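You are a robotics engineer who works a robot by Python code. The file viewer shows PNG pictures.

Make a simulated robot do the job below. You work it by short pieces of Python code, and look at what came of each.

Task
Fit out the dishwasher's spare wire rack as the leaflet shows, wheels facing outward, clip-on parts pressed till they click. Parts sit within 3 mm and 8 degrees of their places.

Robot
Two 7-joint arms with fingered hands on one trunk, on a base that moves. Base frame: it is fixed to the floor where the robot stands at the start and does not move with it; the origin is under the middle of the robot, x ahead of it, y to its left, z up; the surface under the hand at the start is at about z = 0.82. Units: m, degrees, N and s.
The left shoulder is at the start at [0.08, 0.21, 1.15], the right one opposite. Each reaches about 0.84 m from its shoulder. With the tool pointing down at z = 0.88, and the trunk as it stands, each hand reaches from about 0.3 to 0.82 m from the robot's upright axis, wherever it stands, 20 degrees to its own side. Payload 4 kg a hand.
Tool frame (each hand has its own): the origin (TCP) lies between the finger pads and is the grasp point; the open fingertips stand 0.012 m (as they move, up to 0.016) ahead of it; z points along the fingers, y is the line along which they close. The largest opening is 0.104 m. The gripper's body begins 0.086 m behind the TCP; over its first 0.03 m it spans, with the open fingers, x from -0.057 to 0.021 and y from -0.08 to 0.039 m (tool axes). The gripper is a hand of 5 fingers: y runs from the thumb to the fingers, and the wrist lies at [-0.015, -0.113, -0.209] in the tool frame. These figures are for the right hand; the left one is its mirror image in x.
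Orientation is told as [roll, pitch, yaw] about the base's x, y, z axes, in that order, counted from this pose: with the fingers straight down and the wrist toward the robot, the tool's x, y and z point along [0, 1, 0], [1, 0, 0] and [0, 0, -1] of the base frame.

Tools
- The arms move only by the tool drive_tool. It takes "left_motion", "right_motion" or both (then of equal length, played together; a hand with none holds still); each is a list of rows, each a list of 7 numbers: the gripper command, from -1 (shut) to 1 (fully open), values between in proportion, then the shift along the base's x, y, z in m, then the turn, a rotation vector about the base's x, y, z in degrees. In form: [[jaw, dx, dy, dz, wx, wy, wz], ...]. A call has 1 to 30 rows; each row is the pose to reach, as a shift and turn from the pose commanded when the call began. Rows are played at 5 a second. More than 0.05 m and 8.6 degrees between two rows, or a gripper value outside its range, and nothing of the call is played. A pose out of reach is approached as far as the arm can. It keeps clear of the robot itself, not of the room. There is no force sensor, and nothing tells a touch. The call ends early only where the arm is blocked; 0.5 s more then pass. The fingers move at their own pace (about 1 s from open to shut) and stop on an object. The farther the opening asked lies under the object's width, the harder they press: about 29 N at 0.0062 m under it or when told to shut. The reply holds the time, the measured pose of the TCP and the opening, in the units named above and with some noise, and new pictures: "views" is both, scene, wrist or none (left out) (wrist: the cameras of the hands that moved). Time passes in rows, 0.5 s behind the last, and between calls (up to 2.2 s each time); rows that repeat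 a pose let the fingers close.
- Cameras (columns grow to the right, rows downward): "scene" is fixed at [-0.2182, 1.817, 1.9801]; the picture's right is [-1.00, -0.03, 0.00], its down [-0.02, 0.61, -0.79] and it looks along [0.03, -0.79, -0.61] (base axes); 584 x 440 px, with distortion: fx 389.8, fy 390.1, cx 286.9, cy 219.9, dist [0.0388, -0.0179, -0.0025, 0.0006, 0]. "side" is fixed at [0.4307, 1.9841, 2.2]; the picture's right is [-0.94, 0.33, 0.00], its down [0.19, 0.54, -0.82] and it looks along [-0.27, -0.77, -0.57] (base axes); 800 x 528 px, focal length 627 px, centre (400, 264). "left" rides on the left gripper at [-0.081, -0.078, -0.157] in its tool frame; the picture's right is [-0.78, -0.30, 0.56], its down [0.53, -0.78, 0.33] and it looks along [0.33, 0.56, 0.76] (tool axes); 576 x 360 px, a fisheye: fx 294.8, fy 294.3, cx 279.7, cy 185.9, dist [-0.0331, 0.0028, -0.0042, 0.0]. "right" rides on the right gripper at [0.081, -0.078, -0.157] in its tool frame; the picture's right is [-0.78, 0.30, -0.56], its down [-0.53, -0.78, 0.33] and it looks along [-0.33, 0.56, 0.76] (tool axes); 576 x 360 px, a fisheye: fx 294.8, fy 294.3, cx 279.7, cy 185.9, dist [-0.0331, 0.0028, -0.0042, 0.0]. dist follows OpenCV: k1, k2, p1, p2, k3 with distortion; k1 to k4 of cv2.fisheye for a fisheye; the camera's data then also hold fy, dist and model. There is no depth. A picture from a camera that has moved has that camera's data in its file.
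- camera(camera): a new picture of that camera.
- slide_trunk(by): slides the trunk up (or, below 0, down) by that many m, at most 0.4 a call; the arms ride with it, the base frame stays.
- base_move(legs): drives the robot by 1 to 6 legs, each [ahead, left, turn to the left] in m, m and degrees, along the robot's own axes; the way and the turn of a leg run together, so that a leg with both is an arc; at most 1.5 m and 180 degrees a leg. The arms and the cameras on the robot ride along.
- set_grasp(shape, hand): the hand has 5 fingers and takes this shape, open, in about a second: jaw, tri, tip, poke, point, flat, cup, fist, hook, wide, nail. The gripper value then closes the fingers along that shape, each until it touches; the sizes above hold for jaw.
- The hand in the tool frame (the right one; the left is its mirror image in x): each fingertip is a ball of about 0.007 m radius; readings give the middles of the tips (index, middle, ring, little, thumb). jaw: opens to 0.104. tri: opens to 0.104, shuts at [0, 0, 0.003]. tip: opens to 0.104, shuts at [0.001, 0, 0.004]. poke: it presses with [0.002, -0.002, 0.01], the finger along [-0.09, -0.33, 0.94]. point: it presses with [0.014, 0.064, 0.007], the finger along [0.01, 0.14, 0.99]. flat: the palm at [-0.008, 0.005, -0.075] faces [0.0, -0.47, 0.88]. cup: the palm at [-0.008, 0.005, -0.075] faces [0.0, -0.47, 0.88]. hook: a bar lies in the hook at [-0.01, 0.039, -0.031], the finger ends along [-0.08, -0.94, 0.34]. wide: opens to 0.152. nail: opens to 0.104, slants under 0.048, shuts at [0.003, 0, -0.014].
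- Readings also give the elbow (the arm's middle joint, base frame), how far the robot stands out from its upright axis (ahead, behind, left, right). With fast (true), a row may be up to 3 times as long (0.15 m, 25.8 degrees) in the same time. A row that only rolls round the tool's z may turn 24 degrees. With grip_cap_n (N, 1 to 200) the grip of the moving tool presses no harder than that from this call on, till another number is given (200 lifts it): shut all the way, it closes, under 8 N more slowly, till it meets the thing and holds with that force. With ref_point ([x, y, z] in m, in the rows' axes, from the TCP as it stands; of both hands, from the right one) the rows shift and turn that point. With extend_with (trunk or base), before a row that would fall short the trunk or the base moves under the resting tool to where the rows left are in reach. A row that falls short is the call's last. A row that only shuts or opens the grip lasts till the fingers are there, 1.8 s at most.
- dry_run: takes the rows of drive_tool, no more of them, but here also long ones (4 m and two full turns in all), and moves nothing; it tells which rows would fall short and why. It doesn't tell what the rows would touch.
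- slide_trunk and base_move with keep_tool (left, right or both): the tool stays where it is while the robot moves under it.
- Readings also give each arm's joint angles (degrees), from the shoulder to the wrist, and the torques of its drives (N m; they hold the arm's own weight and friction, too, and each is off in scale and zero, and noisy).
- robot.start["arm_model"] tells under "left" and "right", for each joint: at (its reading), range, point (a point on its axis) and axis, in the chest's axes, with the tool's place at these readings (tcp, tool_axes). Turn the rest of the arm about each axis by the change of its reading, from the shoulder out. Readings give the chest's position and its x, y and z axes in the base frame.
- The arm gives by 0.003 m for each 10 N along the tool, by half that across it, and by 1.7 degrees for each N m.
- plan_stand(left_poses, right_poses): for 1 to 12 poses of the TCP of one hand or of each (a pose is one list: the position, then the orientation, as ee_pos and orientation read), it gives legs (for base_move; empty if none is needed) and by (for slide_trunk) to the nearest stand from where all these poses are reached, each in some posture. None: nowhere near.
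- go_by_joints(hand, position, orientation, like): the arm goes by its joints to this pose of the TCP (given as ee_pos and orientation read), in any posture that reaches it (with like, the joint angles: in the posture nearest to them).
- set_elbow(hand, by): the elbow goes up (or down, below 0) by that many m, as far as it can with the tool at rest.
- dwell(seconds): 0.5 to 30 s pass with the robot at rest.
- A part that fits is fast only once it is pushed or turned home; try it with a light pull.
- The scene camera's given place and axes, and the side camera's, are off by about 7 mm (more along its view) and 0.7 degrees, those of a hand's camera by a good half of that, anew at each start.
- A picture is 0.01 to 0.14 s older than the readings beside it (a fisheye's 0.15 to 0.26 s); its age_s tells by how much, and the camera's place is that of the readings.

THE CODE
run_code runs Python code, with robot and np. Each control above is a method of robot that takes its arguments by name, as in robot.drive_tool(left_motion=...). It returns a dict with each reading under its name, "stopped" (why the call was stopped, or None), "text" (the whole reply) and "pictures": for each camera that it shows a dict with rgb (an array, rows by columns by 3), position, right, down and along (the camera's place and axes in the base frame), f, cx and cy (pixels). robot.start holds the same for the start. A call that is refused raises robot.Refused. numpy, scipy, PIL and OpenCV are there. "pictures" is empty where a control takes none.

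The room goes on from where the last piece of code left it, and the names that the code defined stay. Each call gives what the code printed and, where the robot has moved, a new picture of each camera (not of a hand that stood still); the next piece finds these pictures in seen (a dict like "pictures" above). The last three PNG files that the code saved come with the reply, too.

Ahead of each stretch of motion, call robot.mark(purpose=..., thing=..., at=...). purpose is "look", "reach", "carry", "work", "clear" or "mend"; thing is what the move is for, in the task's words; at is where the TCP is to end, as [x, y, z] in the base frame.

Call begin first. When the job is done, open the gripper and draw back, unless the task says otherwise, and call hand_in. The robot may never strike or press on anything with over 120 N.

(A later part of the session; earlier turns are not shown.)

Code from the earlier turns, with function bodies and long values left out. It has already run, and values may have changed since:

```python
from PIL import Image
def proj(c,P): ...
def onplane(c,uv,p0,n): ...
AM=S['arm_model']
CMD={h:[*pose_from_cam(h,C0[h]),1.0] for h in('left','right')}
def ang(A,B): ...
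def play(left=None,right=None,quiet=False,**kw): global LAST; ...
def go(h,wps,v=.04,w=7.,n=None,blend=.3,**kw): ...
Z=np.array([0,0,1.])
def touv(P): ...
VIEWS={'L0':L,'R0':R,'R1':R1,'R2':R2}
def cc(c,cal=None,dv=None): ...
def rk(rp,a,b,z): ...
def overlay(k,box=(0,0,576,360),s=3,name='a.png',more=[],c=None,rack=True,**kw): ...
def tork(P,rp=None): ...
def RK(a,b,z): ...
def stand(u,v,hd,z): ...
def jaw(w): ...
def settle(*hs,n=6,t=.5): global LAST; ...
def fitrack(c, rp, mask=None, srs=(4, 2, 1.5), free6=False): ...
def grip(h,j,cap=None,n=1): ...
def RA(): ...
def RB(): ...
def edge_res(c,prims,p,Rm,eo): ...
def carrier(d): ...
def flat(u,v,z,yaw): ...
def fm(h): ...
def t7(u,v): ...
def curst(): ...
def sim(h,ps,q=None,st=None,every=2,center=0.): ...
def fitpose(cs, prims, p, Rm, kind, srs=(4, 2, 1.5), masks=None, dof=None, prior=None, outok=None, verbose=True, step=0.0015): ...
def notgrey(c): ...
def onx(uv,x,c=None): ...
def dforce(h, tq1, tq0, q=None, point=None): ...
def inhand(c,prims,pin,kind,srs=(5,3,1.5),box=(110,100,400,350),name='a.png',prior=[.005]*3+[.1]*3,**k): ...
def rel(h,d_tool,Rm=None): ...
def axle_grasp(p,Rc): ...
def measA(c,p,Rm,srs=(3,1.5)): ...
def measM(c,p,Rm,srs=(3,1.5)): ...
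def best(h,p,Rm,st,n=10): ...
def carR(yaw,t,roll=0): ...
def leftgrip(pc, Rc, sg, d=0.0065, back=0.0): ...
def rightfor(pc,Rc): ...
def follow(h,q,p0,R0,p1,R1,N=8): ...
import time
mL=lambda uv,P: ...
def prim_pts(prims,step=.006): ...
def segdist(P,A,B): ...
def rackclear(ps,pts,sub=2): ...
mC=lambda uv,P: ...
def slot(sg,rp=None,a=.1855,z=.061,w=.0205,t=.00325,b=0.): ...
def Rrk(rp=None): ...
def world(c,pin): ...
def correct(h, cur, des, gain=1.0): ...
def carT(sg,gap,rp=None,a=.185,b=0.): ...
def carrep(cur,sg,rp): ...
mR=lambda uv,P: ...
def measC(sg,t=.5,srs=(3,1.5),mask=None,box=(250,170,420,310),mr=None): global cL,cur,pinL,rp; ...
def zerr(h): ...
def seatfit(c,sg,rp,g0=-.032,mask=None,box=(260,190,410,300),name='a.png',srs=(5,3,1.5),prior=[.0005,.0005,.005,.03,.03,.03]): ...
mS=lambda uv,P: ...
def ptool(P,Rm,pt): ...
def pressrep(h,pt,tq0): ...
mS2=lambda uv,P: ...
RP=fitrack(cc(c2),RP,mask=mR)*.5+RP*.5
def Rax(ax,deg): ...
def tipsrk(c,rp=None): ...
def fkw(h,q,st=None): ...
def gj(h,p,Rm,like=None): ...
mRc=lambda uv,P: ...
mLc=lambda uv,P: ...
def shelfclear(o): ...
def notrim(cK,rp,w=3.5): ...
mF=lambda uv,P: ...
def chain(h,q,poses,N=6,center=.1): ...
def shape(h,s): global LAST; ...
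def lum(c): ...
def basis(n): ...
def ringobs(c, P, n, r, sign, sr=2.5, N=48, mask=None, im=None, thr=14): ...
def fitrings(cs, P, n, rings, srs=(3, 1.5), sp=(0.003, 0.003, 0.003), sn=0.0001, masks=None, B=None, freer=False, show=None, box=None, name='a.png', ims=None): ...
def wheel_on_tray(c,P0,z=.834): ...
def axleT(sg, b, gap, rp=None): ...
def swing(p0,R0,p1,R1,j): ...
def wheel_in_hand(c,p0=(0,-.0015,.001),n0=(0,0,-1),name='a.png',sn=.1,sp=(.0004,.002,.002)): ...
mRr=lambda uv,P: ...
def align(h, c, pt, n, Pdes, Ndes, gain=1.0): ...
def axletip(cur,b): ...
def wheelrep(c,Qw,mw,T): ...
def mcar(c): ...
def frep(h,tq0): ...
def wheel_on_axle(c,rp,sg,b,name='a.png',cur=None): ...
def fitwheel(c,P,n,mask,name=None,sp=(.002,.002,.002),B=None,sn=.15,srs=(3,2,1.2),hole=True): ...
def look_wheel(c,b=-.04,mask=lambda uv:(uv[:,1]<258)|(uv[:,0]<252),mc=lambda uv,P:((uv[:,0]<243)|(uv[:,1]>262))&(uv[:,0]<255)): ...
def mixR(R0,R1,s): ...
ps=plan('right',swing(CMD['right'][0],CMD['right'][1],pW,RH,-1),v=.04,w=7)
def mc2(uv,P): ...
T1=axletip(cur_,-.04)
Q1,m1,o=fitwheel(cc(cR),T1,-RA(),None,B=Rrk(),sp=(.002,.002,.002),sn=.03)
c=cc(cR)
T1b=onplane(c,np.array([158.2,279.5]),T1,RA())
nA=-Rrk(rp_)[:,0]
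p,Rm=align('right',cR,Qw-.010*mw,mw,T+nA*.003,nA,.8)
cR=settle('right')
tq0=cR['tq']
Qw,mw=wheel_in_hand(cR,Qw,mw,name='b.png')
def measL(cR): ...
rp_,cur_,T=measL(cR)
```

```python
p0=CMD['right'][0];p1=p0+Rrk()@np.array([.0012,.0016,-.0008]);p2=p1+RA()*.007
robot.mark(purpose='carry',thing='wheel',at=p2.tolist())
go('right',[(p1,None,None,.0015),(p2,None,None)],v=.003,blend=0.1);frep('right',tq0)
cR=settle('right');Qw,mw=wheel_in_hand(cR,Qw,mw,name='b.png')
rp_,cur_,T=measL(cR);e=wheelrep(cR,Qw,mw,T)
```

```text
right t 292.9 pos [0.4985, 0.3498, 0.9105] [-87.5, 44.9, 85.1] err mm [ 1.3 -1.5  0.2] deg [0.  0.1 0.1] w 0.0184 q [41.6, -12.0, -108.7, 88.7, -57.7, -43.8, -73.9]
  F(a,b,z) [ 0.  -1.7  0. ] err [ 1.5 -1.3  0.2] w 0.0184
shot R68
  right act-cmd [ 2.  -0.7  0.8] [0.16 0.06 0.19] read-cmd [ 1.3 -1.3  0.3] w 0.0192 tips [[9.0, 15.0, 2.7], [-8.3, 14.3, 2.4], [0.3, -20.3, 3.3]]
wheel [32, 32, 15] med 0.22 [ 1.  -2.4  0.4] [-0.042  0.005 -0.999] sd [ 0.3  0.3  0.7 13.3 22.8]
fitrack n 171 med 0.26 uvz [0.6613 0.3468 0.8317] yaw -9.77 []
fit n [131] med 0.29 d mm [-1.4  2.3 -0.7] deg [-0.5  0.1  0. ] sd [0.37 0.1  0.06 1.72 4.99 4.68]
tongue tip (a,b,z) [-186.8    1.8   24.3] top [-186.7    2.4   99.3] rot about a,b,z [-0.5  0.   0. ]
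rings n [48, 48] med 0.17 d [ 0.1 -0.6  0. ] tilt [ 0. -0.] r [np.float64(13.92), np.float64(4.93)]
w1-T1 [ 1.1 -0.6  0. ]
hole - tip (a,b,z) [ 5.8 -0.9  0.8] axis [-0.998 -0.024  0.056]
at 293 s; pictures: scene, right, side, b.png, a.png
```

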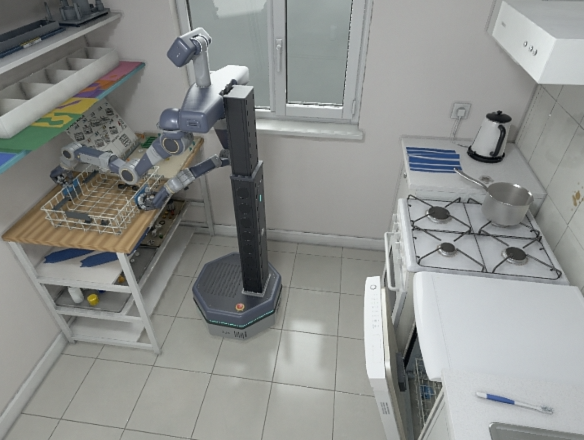

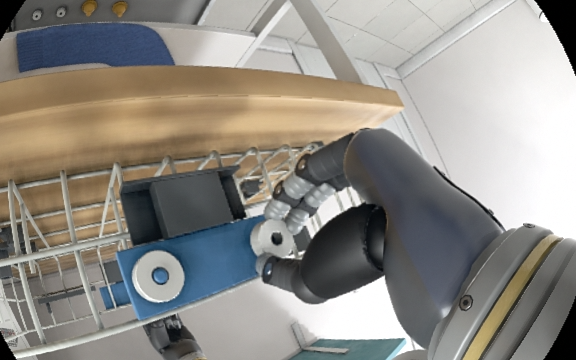

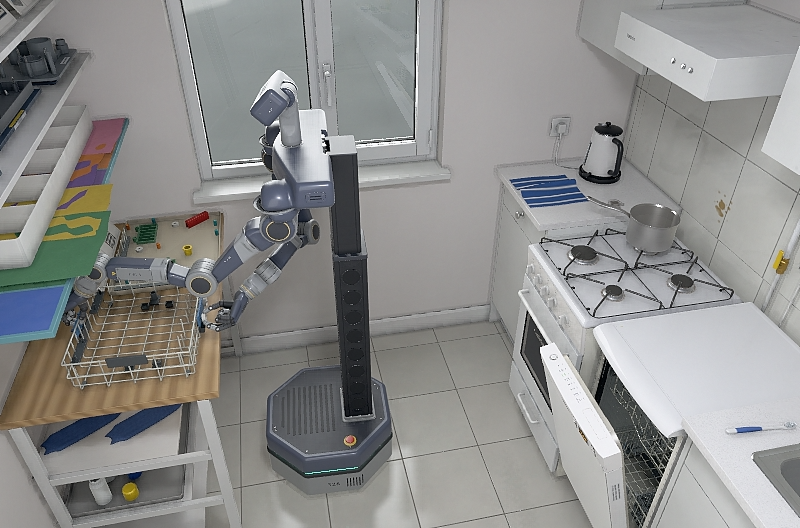

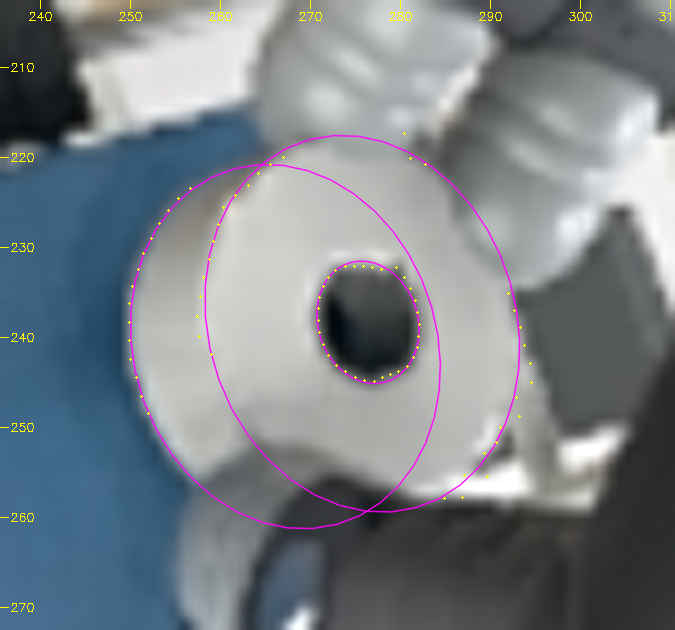

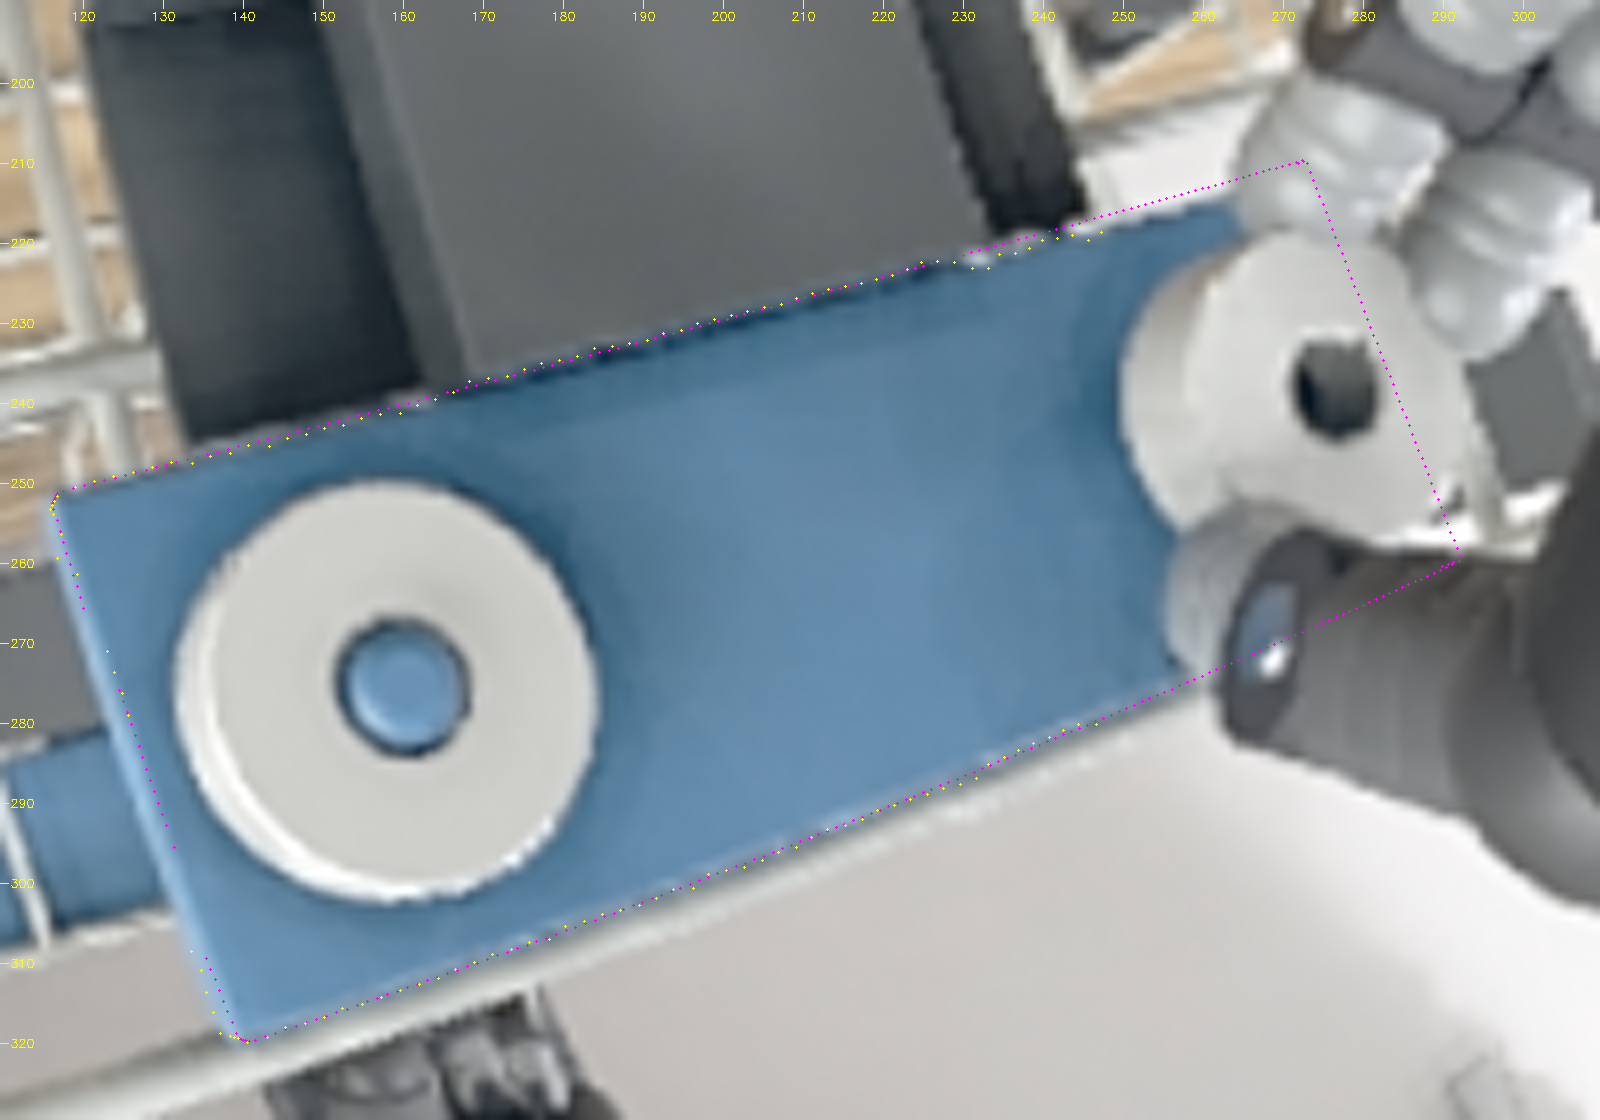

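```python
p0=CMD['right'][0];p2=p0+Rrk()@np.array([.0065,-.0006,-.0004])
robot.mark(purpose='work',thing='wheel',at=p2.tolist())
go('right',[(p2,None,None)],v=.003);frep('right',tq0)
cR=settle('right');Qw,mw=wheel_in_hand(cR,Qw,mw,name='b.png')
rp_,cur_,T=measL(cR);e=wheelrep(cR,Qw,mw,T)
```

```text
right t 294.6 pos [0.5034, 0.3505, 0.9101] [-87.6, 44.9, 85.0] err mm [-0.2  0.9  0.2] deg [0.  0.1 0.1] w 0.0195 q [43.4, -12.0, -109.6, 88.4, -57.1, -43.1, -74.6]
  F(a,b,z) [-0.1 -2.1  0.7] err [-0.3  0.8  0.2] w 0.0195
shot R69
  right act-cmd [ 0.6  1.4 -0.2] [0.23 0.   0.32] read-cmd [-0.1  0.9  0.1] w 0.0195 tips [[9.0, 15.0, 2.7], [-7.7, 15.1, 2.7], [0.3, -20.3, 3.3]]
wheel [32, 32, 16] med 0.20 [ 0.9 -2.6  0.2] [-0.051 -0.011 -0.999] sd [ 0.3  0.3  0.6 16.  20.5]
fitrack n 170 med 0.21 uvz [0.6619 0.3483 0.831 ] yaw -9.70 []
fit n [131] med 0.21 d mm [-0.3  1.2 -0.5] deg [-1.4  0.2  0.1] sd [0.34 0.11 0.05 1.48 4.99 6.42]
tongue tip (a,b,z) [-185.5    0.2   24.5] top [-185.5    2.1   99.5] rot about a,b,z [-1.5 -0.   0.1]
rings n [42, 48] med 0.12 d [-0.   0.7  0.1] tilt [ 0. -0.] r [np.float64(13.92), np.float64(4.99)]
w1-T1 [1.  0.7 0.1]
hole - tip (a,b,z) [ 8.8 -1.2  0.6] axis [-0.997 -0.031  0.073]
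at 295 s; pictures: scene, right, side, b.png, a.png
```

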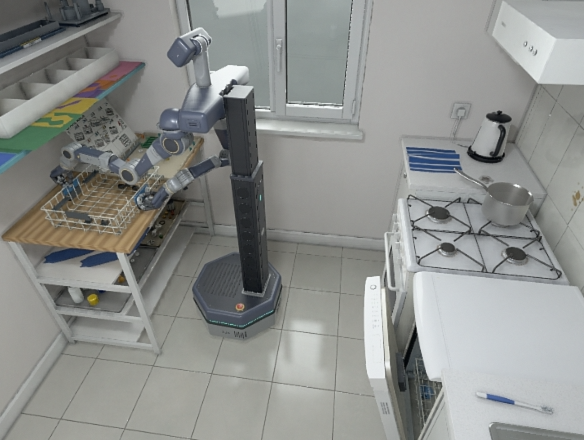

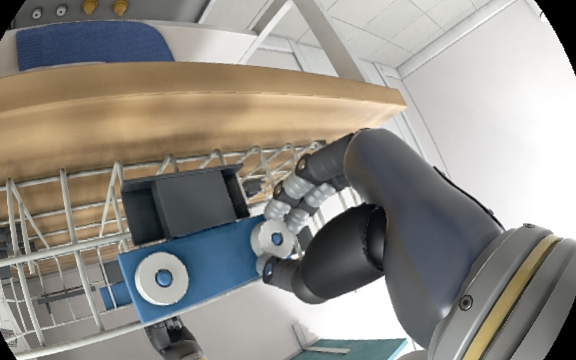

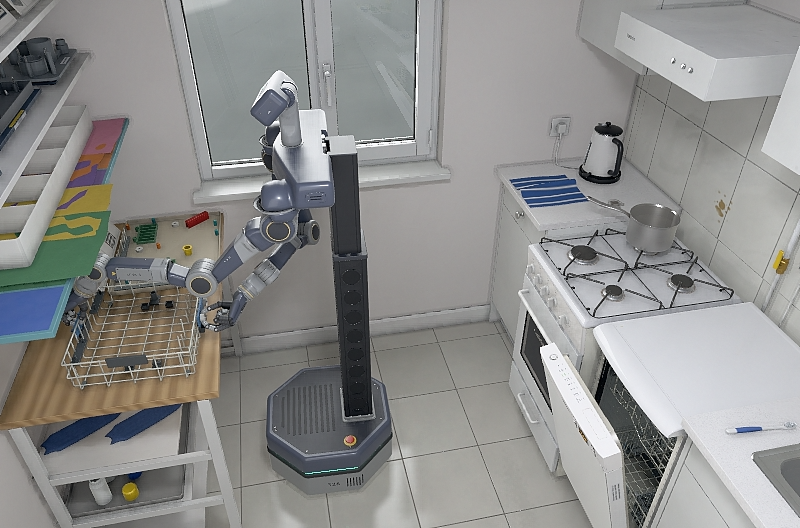

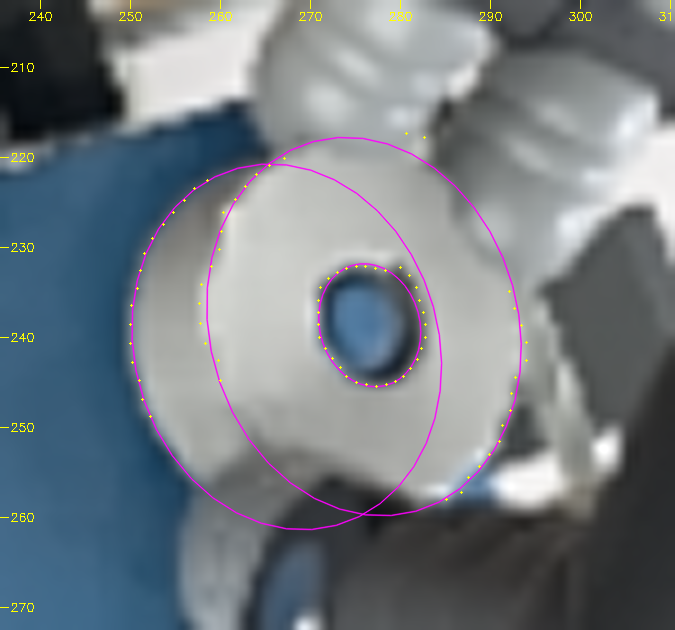

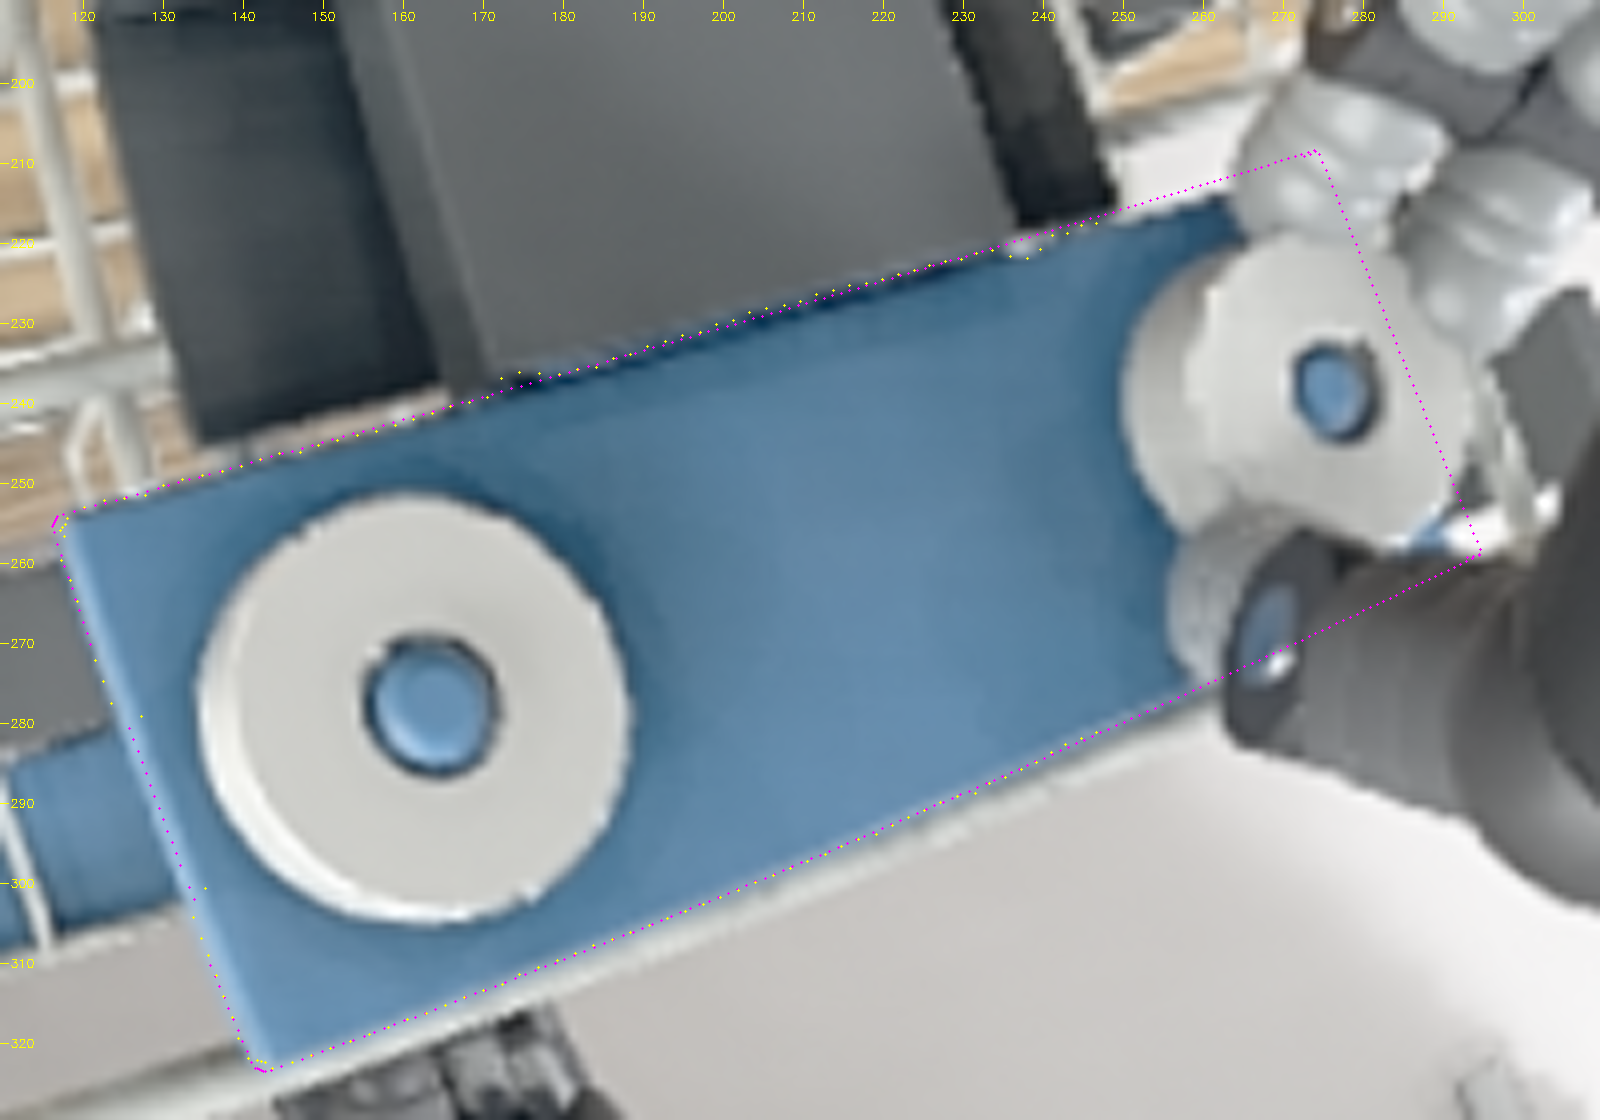

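```python
p0=CMD['right'][0];p2=p0+Rrk()@np.array([.008,-.001,.0006])
robot.mark(purpose='work',thing='wheel',at=p2.tolist())
go('right',[(p2,None,None)],v=.003);frep('right',tq0)
cR=settle('right');Qw2,mw2=wheel_in_hand(cR,Qw,mw,name='b.png')
rp_,cur_,T=measL(cR);e=wheelrep(cR,Qw2,mw2,T)
```

```text
right t 296.4 pos [0.5062, 0.349, 0.9096] [-87.6, 44.8, 84.9] err mm [-5.1  1.7 -0.9] deg [ 0.1  0.1 -0. ] w 0.0201 q [44.5, -12.7, -109.5, 88.3, -56.7, -42.4, -75.9]
  F(a,b,z) [-11.3  -6.8  -0.7] err [-5.3  0.8 -0.9] w 0.0201
shot R70
  right act-cmd [-4.9  2.9  0.1] [0.21 0.   0.28] read-cmd [-5.1  1.7 -0.9] w 0.0201 tips [[7.7, 15.6, 4.1], [-8.1, 14.6, 3.9], [-0.2, -18.8, 2.0]]
wheel [27, 32, 16] med 0.22 [ 0.7 -1.1  1. ] [-0.046  0.008 -0.999] sd [ 0.3  0.3  0.6 13.9 21.3]
fitrack n 187 med 0.22 uvz [0.661  0.3487 0.8308] yaw -9.66 []
fit n [130] med 0.20 d mm [0.3 0.8 0.1] deg [-2.   0.4  4.5] sd [ 0.35  0.1   0.05  1.67  4.98 12.26]
tongue tip (a,b,z) [-184.8   -0.2   25.1] top [-184.9    2.5  100.1] rot about a,b,z [-2.   0.   4.5]
rings n [47, 48] med 0.18 d [-2.3  0.9  0.7] tilt [-0. -0.] r [np.float64(13.92), np.float64(4.94)]
w1-T1 [-1.3  0.9  0.7]
hole - tip (a,b,z) [15.2  0.2  0. ] axis [-0.998 -0.021  0.056]
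at 297 s; pictures: scene, right, side, b.png, a.png
```

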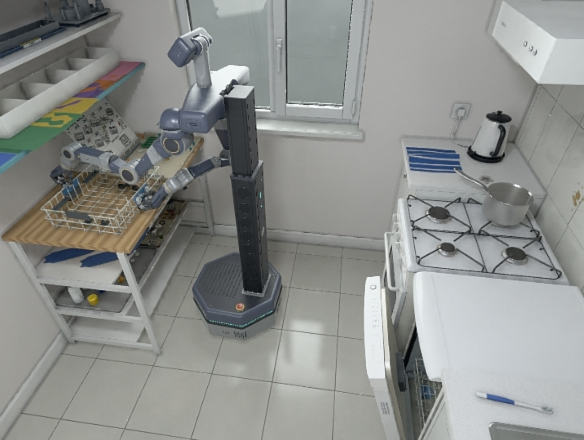

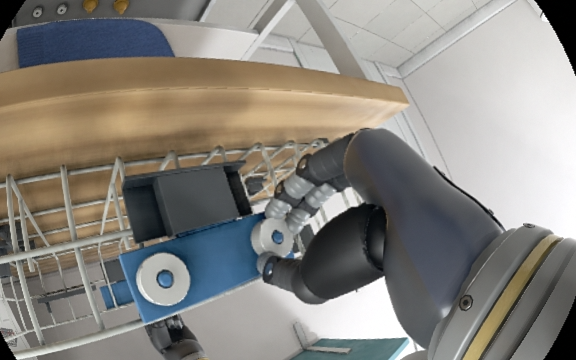

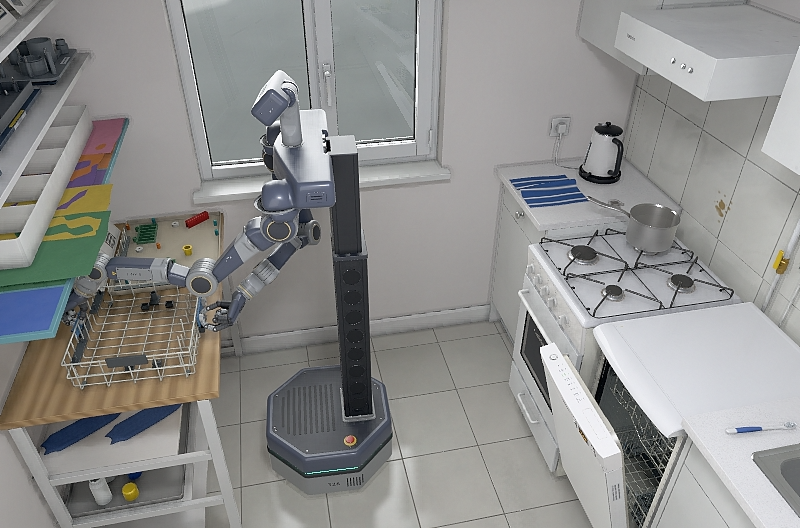

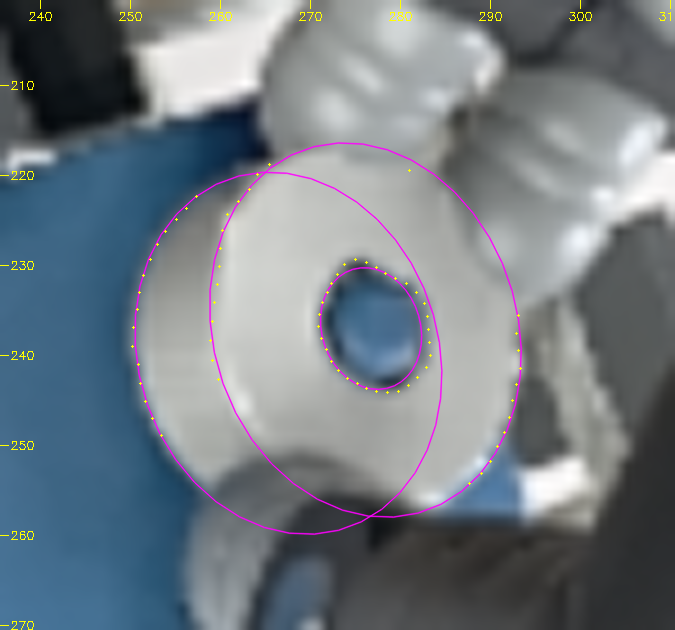

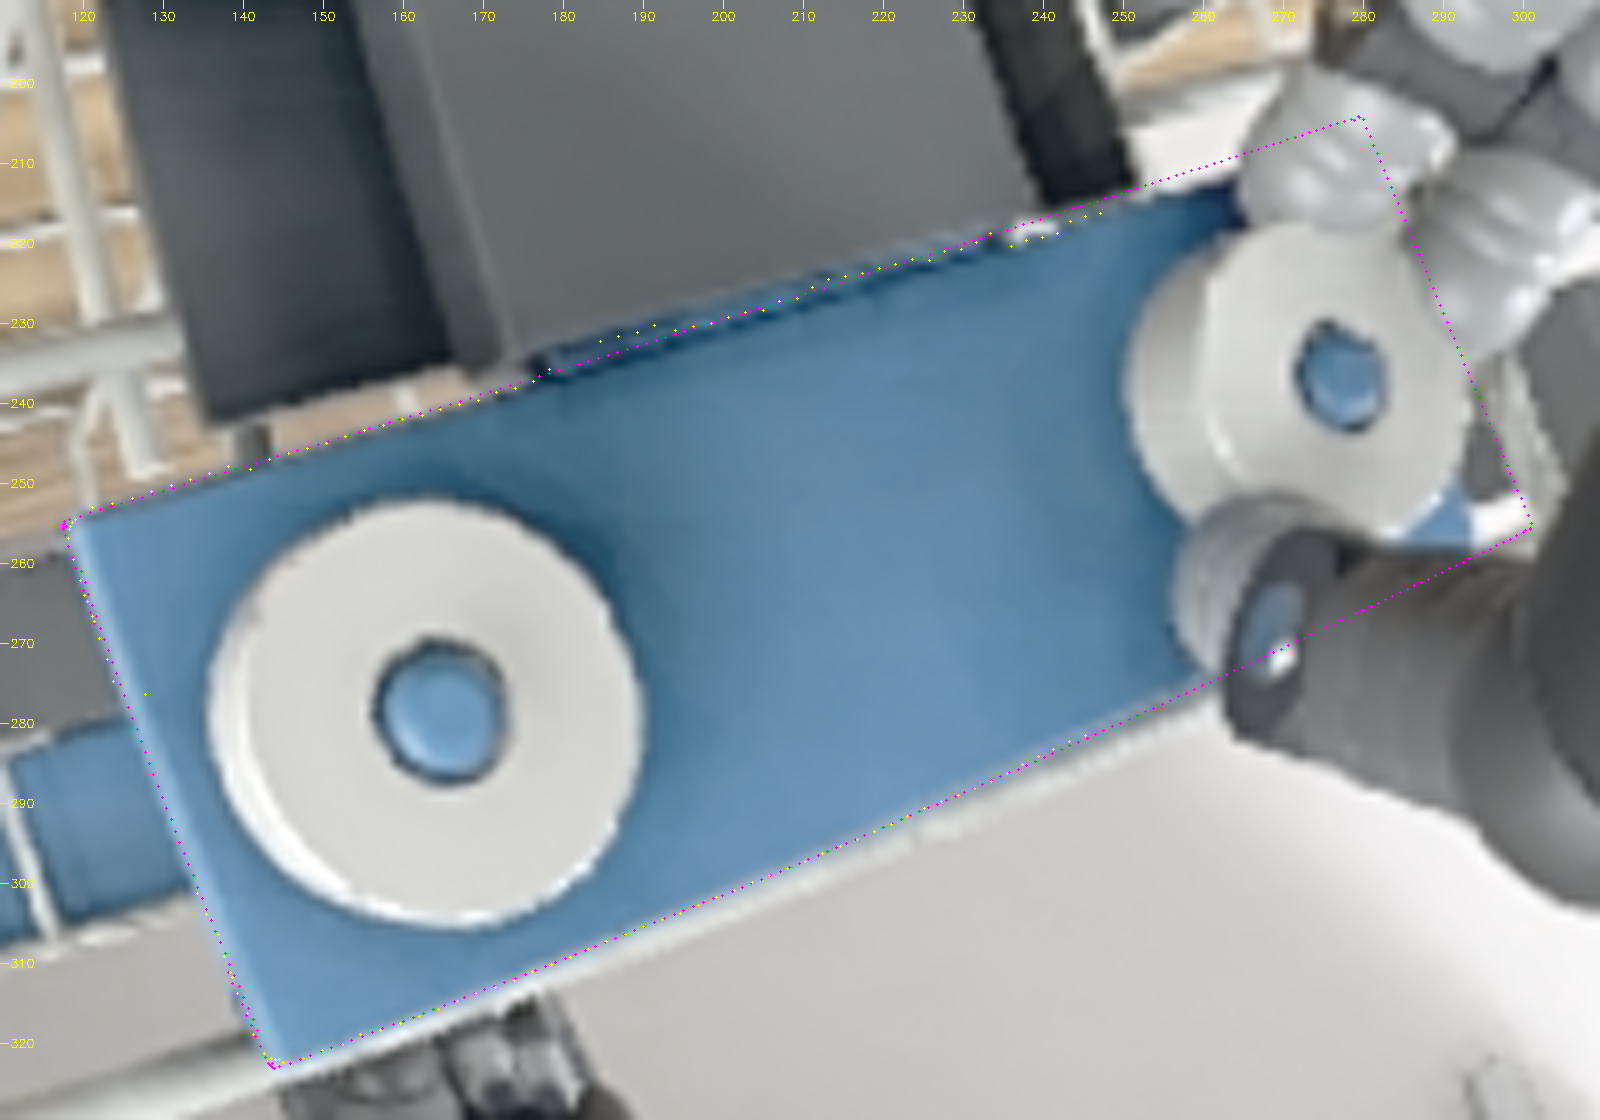

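```python
p0=CMD['right'][0];p2=p0+Rrk()@np.array([-.0115,.0005,-.0006])
robot.mark(purpose='work',thing='wheel',at=p2.tolist())
go('right',[(p2,None,None)],v=.004);frep('right',tq0)
cR=settle('right');Qw2,mw2=wheel_in_hand(cR,Qw,mw,name='b.png')
rp_,cur_,T=measL(cR);e=wheelrep(cR,Qw2,mw2,T)
```

```text
right t 298.2 pos [0.5018, 0.3476, 0.9087] [-87.6, 44.9, 85.0] err mm [ 1.8 -2.1 -1.2] deg [0.  0.1 0.1] w 0.0175 q [42.5, -11.8, -109.1, 88.5, -57.5, -43.5, -73.9]
  F(a,b,z) [ 5.8  0.2 -0.4] err [ 2.1 -1.8 -1.2] w 0.0175
shot R71
  right act-cmd [ 2.2 -0.8 -1.2] [ 0.03 -0.02  0.04] read-cmd [ 1.8 -2.1 -1.1] w 0.0175 tips [[9.0, 16.4, 3.8], [-8.9, 14.9, 4.5], [-0.4, -19.1, 3.7]]
wheel [32, 32, 14] med 0.27 [ 0.7 -2.3  1. ] [ 0.02  -0.016 -1.   ] sd [ 0.3  0.3  0.7 12.7 28.6]
fitrack n 175 med 0.24 uvz [0.6609 0.3467 0.8308] yaw -9.84 []
fit n [139] med 0.22 d mm [-0.4  0.9 -0.2] deg [-2.2  0.3  5.3] sd [ 0.41  0.11  0.05  1.56  5.4  12.74]
tongue tip (a,b,z) [-185.5   -0.3   24.9] top [-185.7    2.6   99.8] rot about a,b,z [-2.2 -0.1  5.3]
rings n [48, 48] med 0.13 d [-2.9  0.5  0.2] tilt [-0.  0.] r [np.float64(13.92), np.float64(4.92)]
w1-T1 [-1.9  0.5  0.2]
hole - tip (a,b,z) [12.5 -0.1  0.3] axis [-0.997 -0.079  0.026]
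at 299 s; pictures: scene, right, side, b.png, a.png
```

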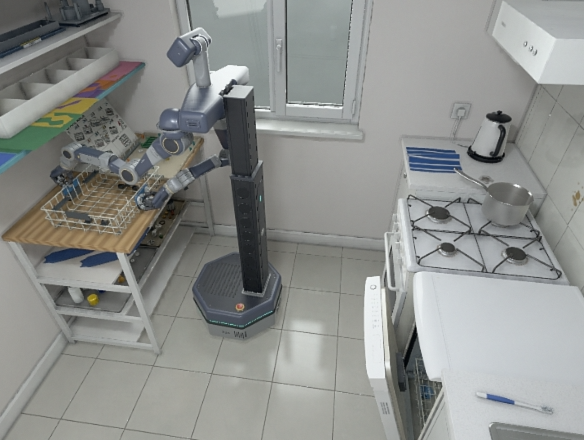

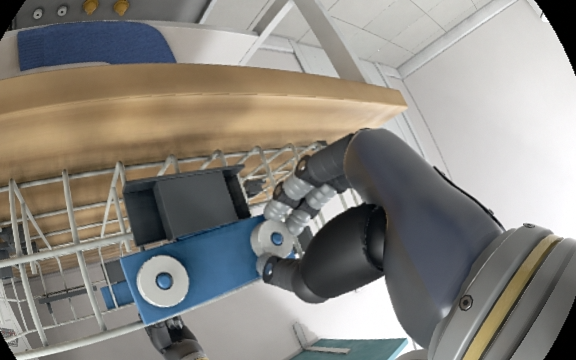

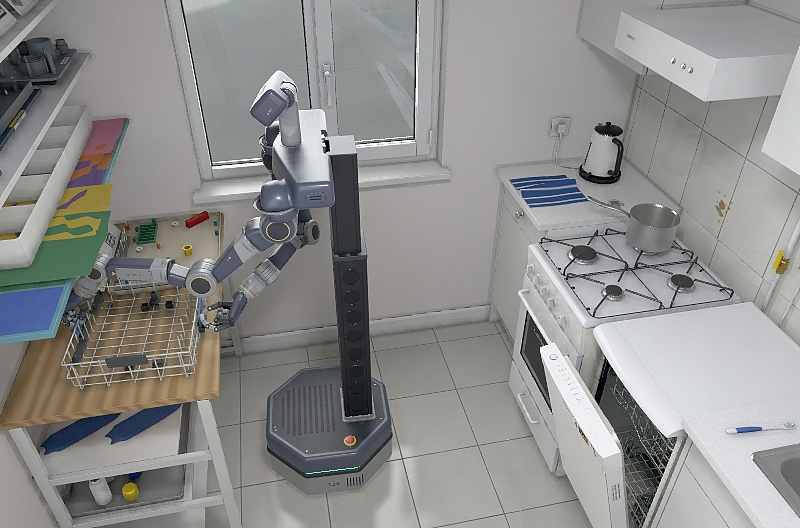

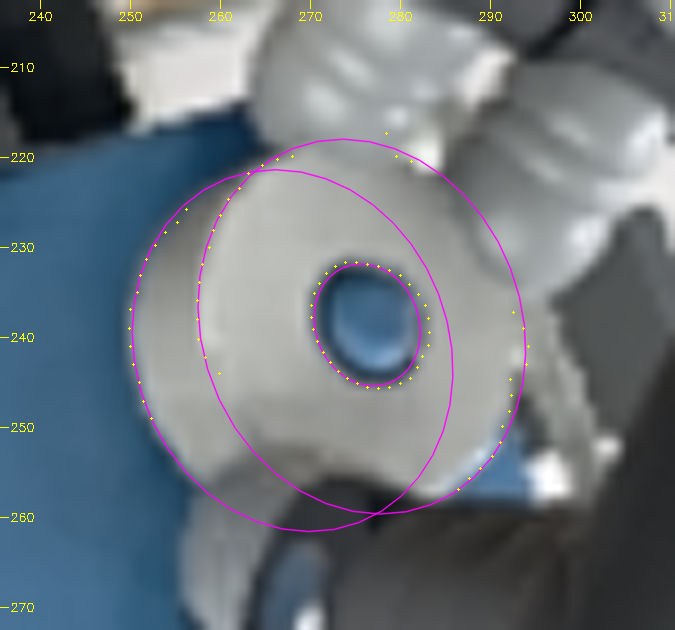

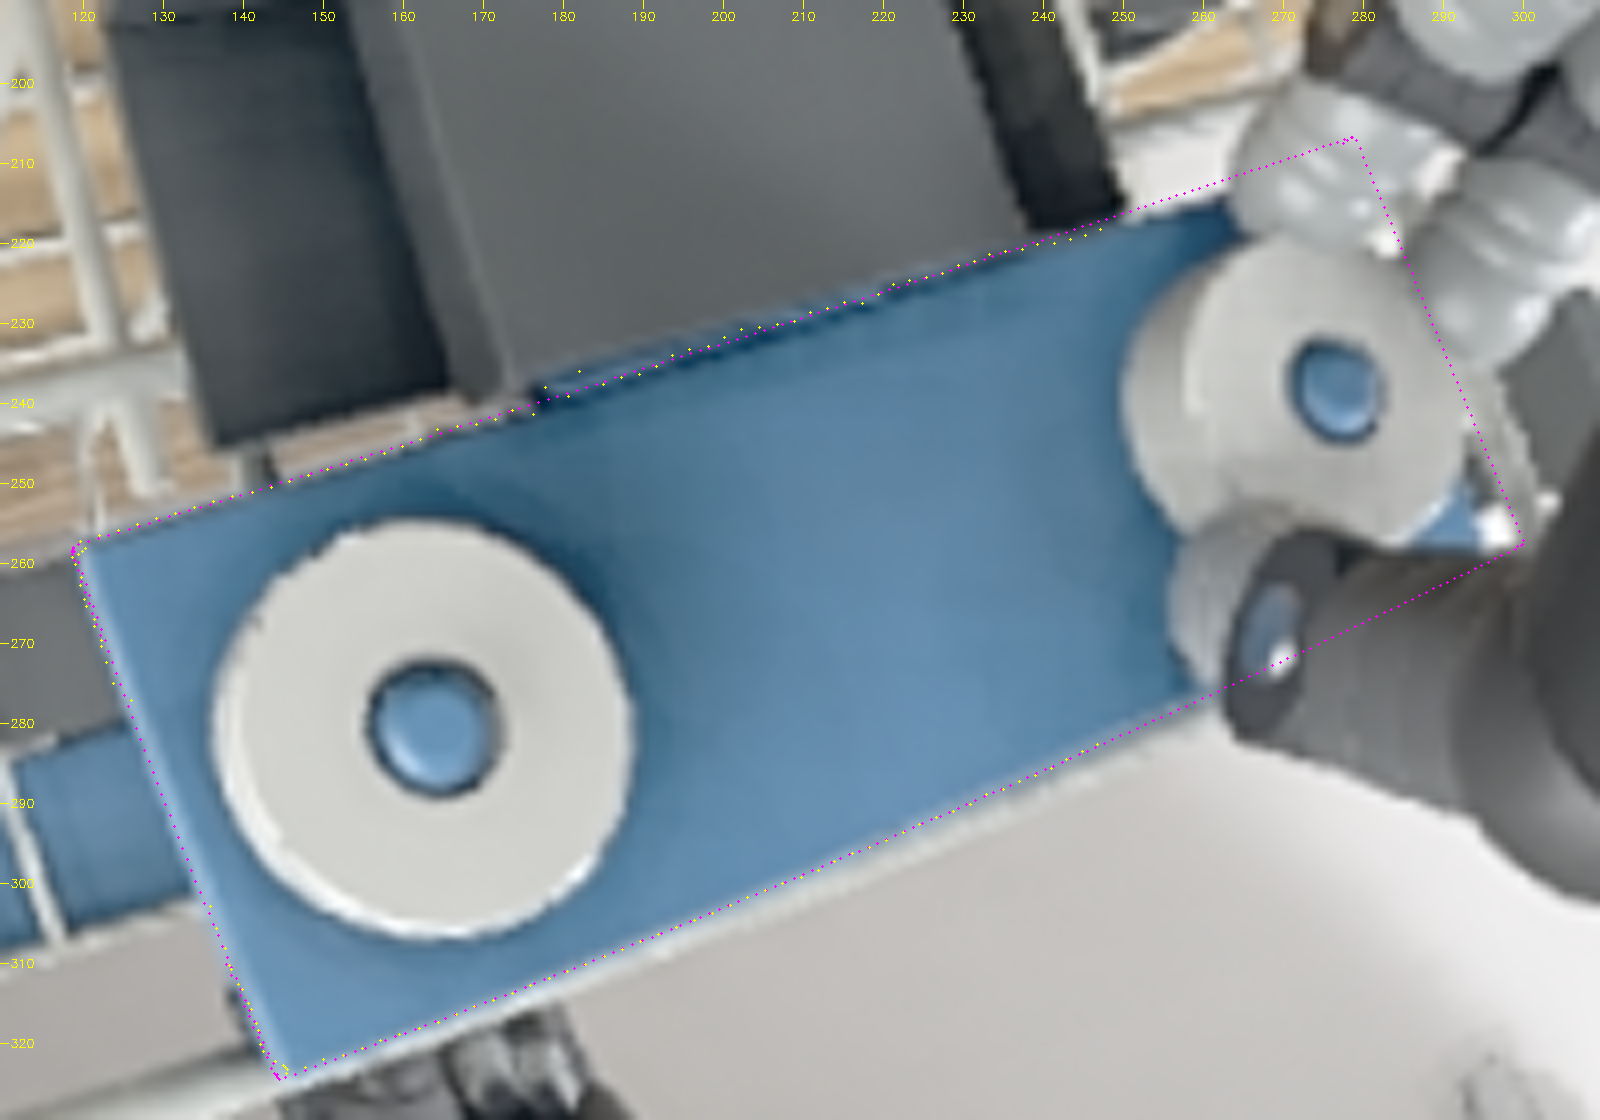

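```python
p0=CMD['right'][0]
p1=p0+Rrk()@np.array([-.035,-.01,.008])
robot.mark(purpose='clear',thing='wheel',at=p1.tolist())
play(right=[[p0+RA()*.002,CMD['right'][1],-1]],quiet=True)
grip('right',jaw(.04),200)
go('right',[(p0-RA()*.016,None,None),(p1,None,None)],v=.02)
cR=settle('right')
rp_=fitrack(cc(cR),RP,mask=lambda uv,P:(uv[:,0]<240))
us=[proj(cc(cR),rk(rp_,-.2,b_,.0795)) for b_ in(-.04,.04)]
cur_=seatfit(cR,-1,rp_,g0=-.036,mask=lambda uv,P:(uv[:,0]<252)&(np.linalg.norm(uv-us[0],axis=1)>24)&(np.linalg.norm(uv-us[1],axis=1)>22),box=(130,180,300,310),name='a.png',srs=(3,1.5),prior=[.0005,.002,.002,.03,.005,.005])
print(AM['left']['range'])
```

```text
right t 300.8 pos [0.5034, 0.3495, 0.9098] [-87.6, 44.8, 85.1] err mm [ 1.4  0.1 -0.1] deg [0.1 0.1 0.2] w 0.0377 q [42.8, -11.9, -109.1, 88.5, -57.1, -43.2, -74.5]
right t 302.1 pos [0.4629, 0.3454, 0.9185] [-87.5, 44.7, 85.2] err mm [-0.9 -0.5  0.6] deg [0.2 0.1 0.2] w 0.0371 q [29.7, -4.6, -109.2, 93.6, -56.7, -54.7, -66.0]
shot R72
  right act-cmd [0.2 0.3 0. ] [0.25 0.1  0.33] read-cmd [-0.8 -0.7  0.8] w 0.0371 tips [[9.3, 27.3, 3.7], [-7.7, 27.3, 3.9], [0.2, -28.3, 2.5]]
fitrack n 195 med 0.18 uvz [0.6612 0.3484 0.8299] yaw -9.66 []
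fit n [219] med 0.63 d mm [-3.8  1.9  0.1] deg [0.  0.  0.1] sd [0.52 0.13 0.07 1.47 4.91 5.59]
tongue tip (a,b,z) [-189.1    1.2   25.1] top [-189.1    1.2  100.1] rot about a,b,z [0.  0.  0.1]
[[-107.0, 107.0], [-66.0, 124.0], [-147.0, 147.0], [2.0, 147.0], [-164.0, 164.0], [-115.0, 115.0], [-172.0, 172.0]]
at 303 s; pictures: scene, right, side, a.png
```

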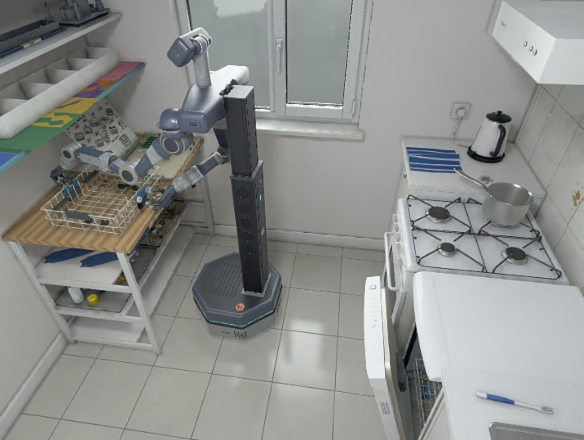

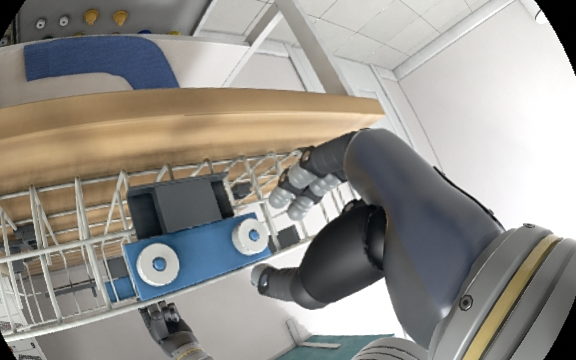

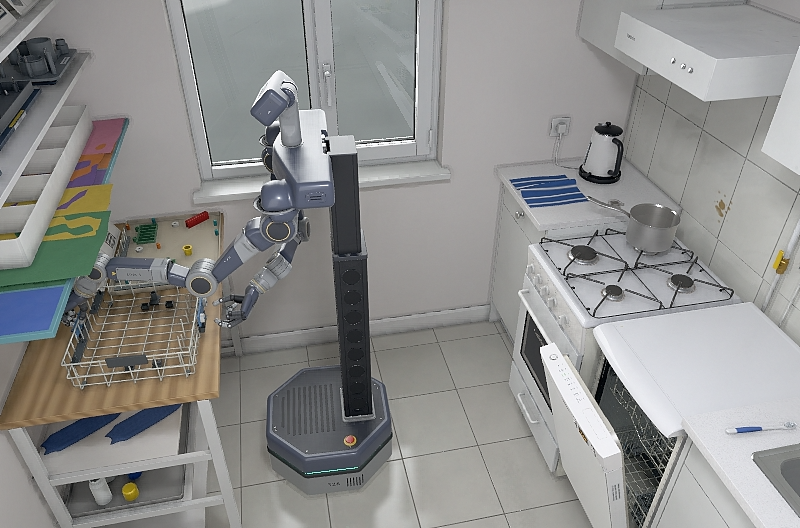

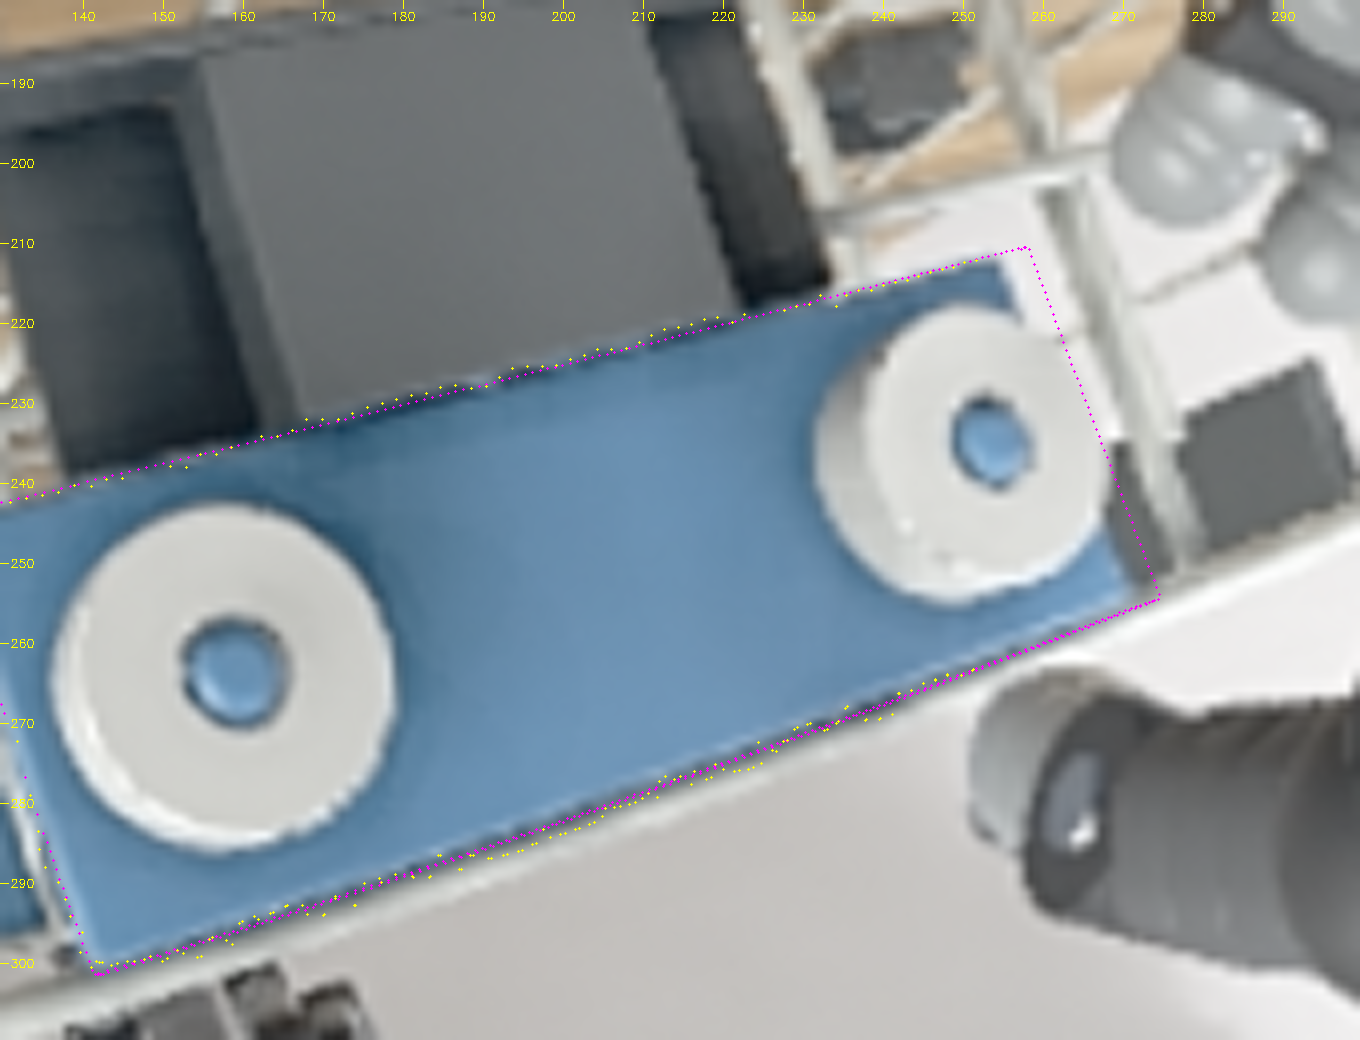

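```python
def farR(sx,phi,lean=0):
    # tool x = sx*a; phi: fingers tilt about a (positive: fingers point toward -b, wrist leans to the left); lean: about b, wrist toward the robot
    z=-Z*np.cos(np.radians(phi))-RB()*np.sin(np.radians(phi));x=sx*RA();Rm=np.array([x,np.cross(z,x),z]).T
    return Rax(RB(),-lean)@Rm
t0=time.time()
for sx in(1,-1):
  for phi in(-40,-20,0,20,40,60):
    Rm=farR(sx,phi);row=[]
    for (u,v,hd,z) in[(.135,.2,-30,1.2),(.135,.3,-30,1.2),(.135,.1,-30,1.2),(.135,.2,-45,1.2)]:
        st=stand(u,v,hd,z);mm=[]
        for b_ in(-.04,.04):
            o=best('left',RK(.212,b_,.083),Rm,st,5);mm.append(round(o[0][0]) if o else None)
        row.append(mm)
    print(sx,phi,'wrist',touv(RK(.2,0,.083)+Rm@[.015,-.113,-.209]).round(2),'cam',touv(RK(.2,0,.083)+Rm@[-.081,-.078,-.157]).round(2),row)
print(time.time()-t0)
```

```text
1 -40 wrist [0.87 0.29 1.14] cam [0.78 0.3  1.08] [[19, 21], [None, 11], [25, 18], [32, 32]]
1 -20 wrist [0.88 0.37 1.15] cam [0.78 0.36 1.09] [[21, 15], [12, 17], [17, None], [31, 23]]
1 0 wrist [0.88 0.45 1.12] cam [0.78 0.42 1.07] [[13, None], [14, 9], [None, None], [22, 11]]
1 20 wrist [0.89 0.51 1.07] cam [0.79 0.47 1.03] [[None, None], [0, None], [None, None], [7, None]]
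1 40 wrist [0.89 0.55 1.  ] cam [0.79 0.5  0.98] [[None, None], [None, None], [None, None], [None, None]]
1 60 wrist [0.89 0.57 0.92] cam [0.79 0.51 0.92] [[None, None], [None, None], [None, None], [None, None]]
-1 -40 wrist [0.83 0.11 1.  ] cam [0.93 0.17 0.98] [[None, None], [None, None], [10, 22], [13, 24]]
-1 -20 wrist [0.83 0.16 1.07] cam [0.93 0.2  1.03] [[8, 25], [None, None], [31, 35], [23, 42]]
-1 0 wrist [0.84 0.22 1.12] cam [0.94 0.25 1.07] [[28, 30], [None, 22], [39, 39], [38, 45]]
-1 20 wrist [0.84 0.3  1.15] cam [0.94 0.31 1.09] [[24, 28], [24, 27], [36, 26], [30, 38]]
-1 40 wrist [0.85 0.38 1.14] cam [0.94 0.37 1.08] [[31, 30], [31, 30], [30, 19], [30, 29]]
-1 60 wrist [0.85 0.46 1.11] cam [0.95 0.43 1.06] [[31, 18], [33, 30], [17, None], [27, 18]]
16.68690538406372
at 303 s; pictures: none, as the robot has not moved
```

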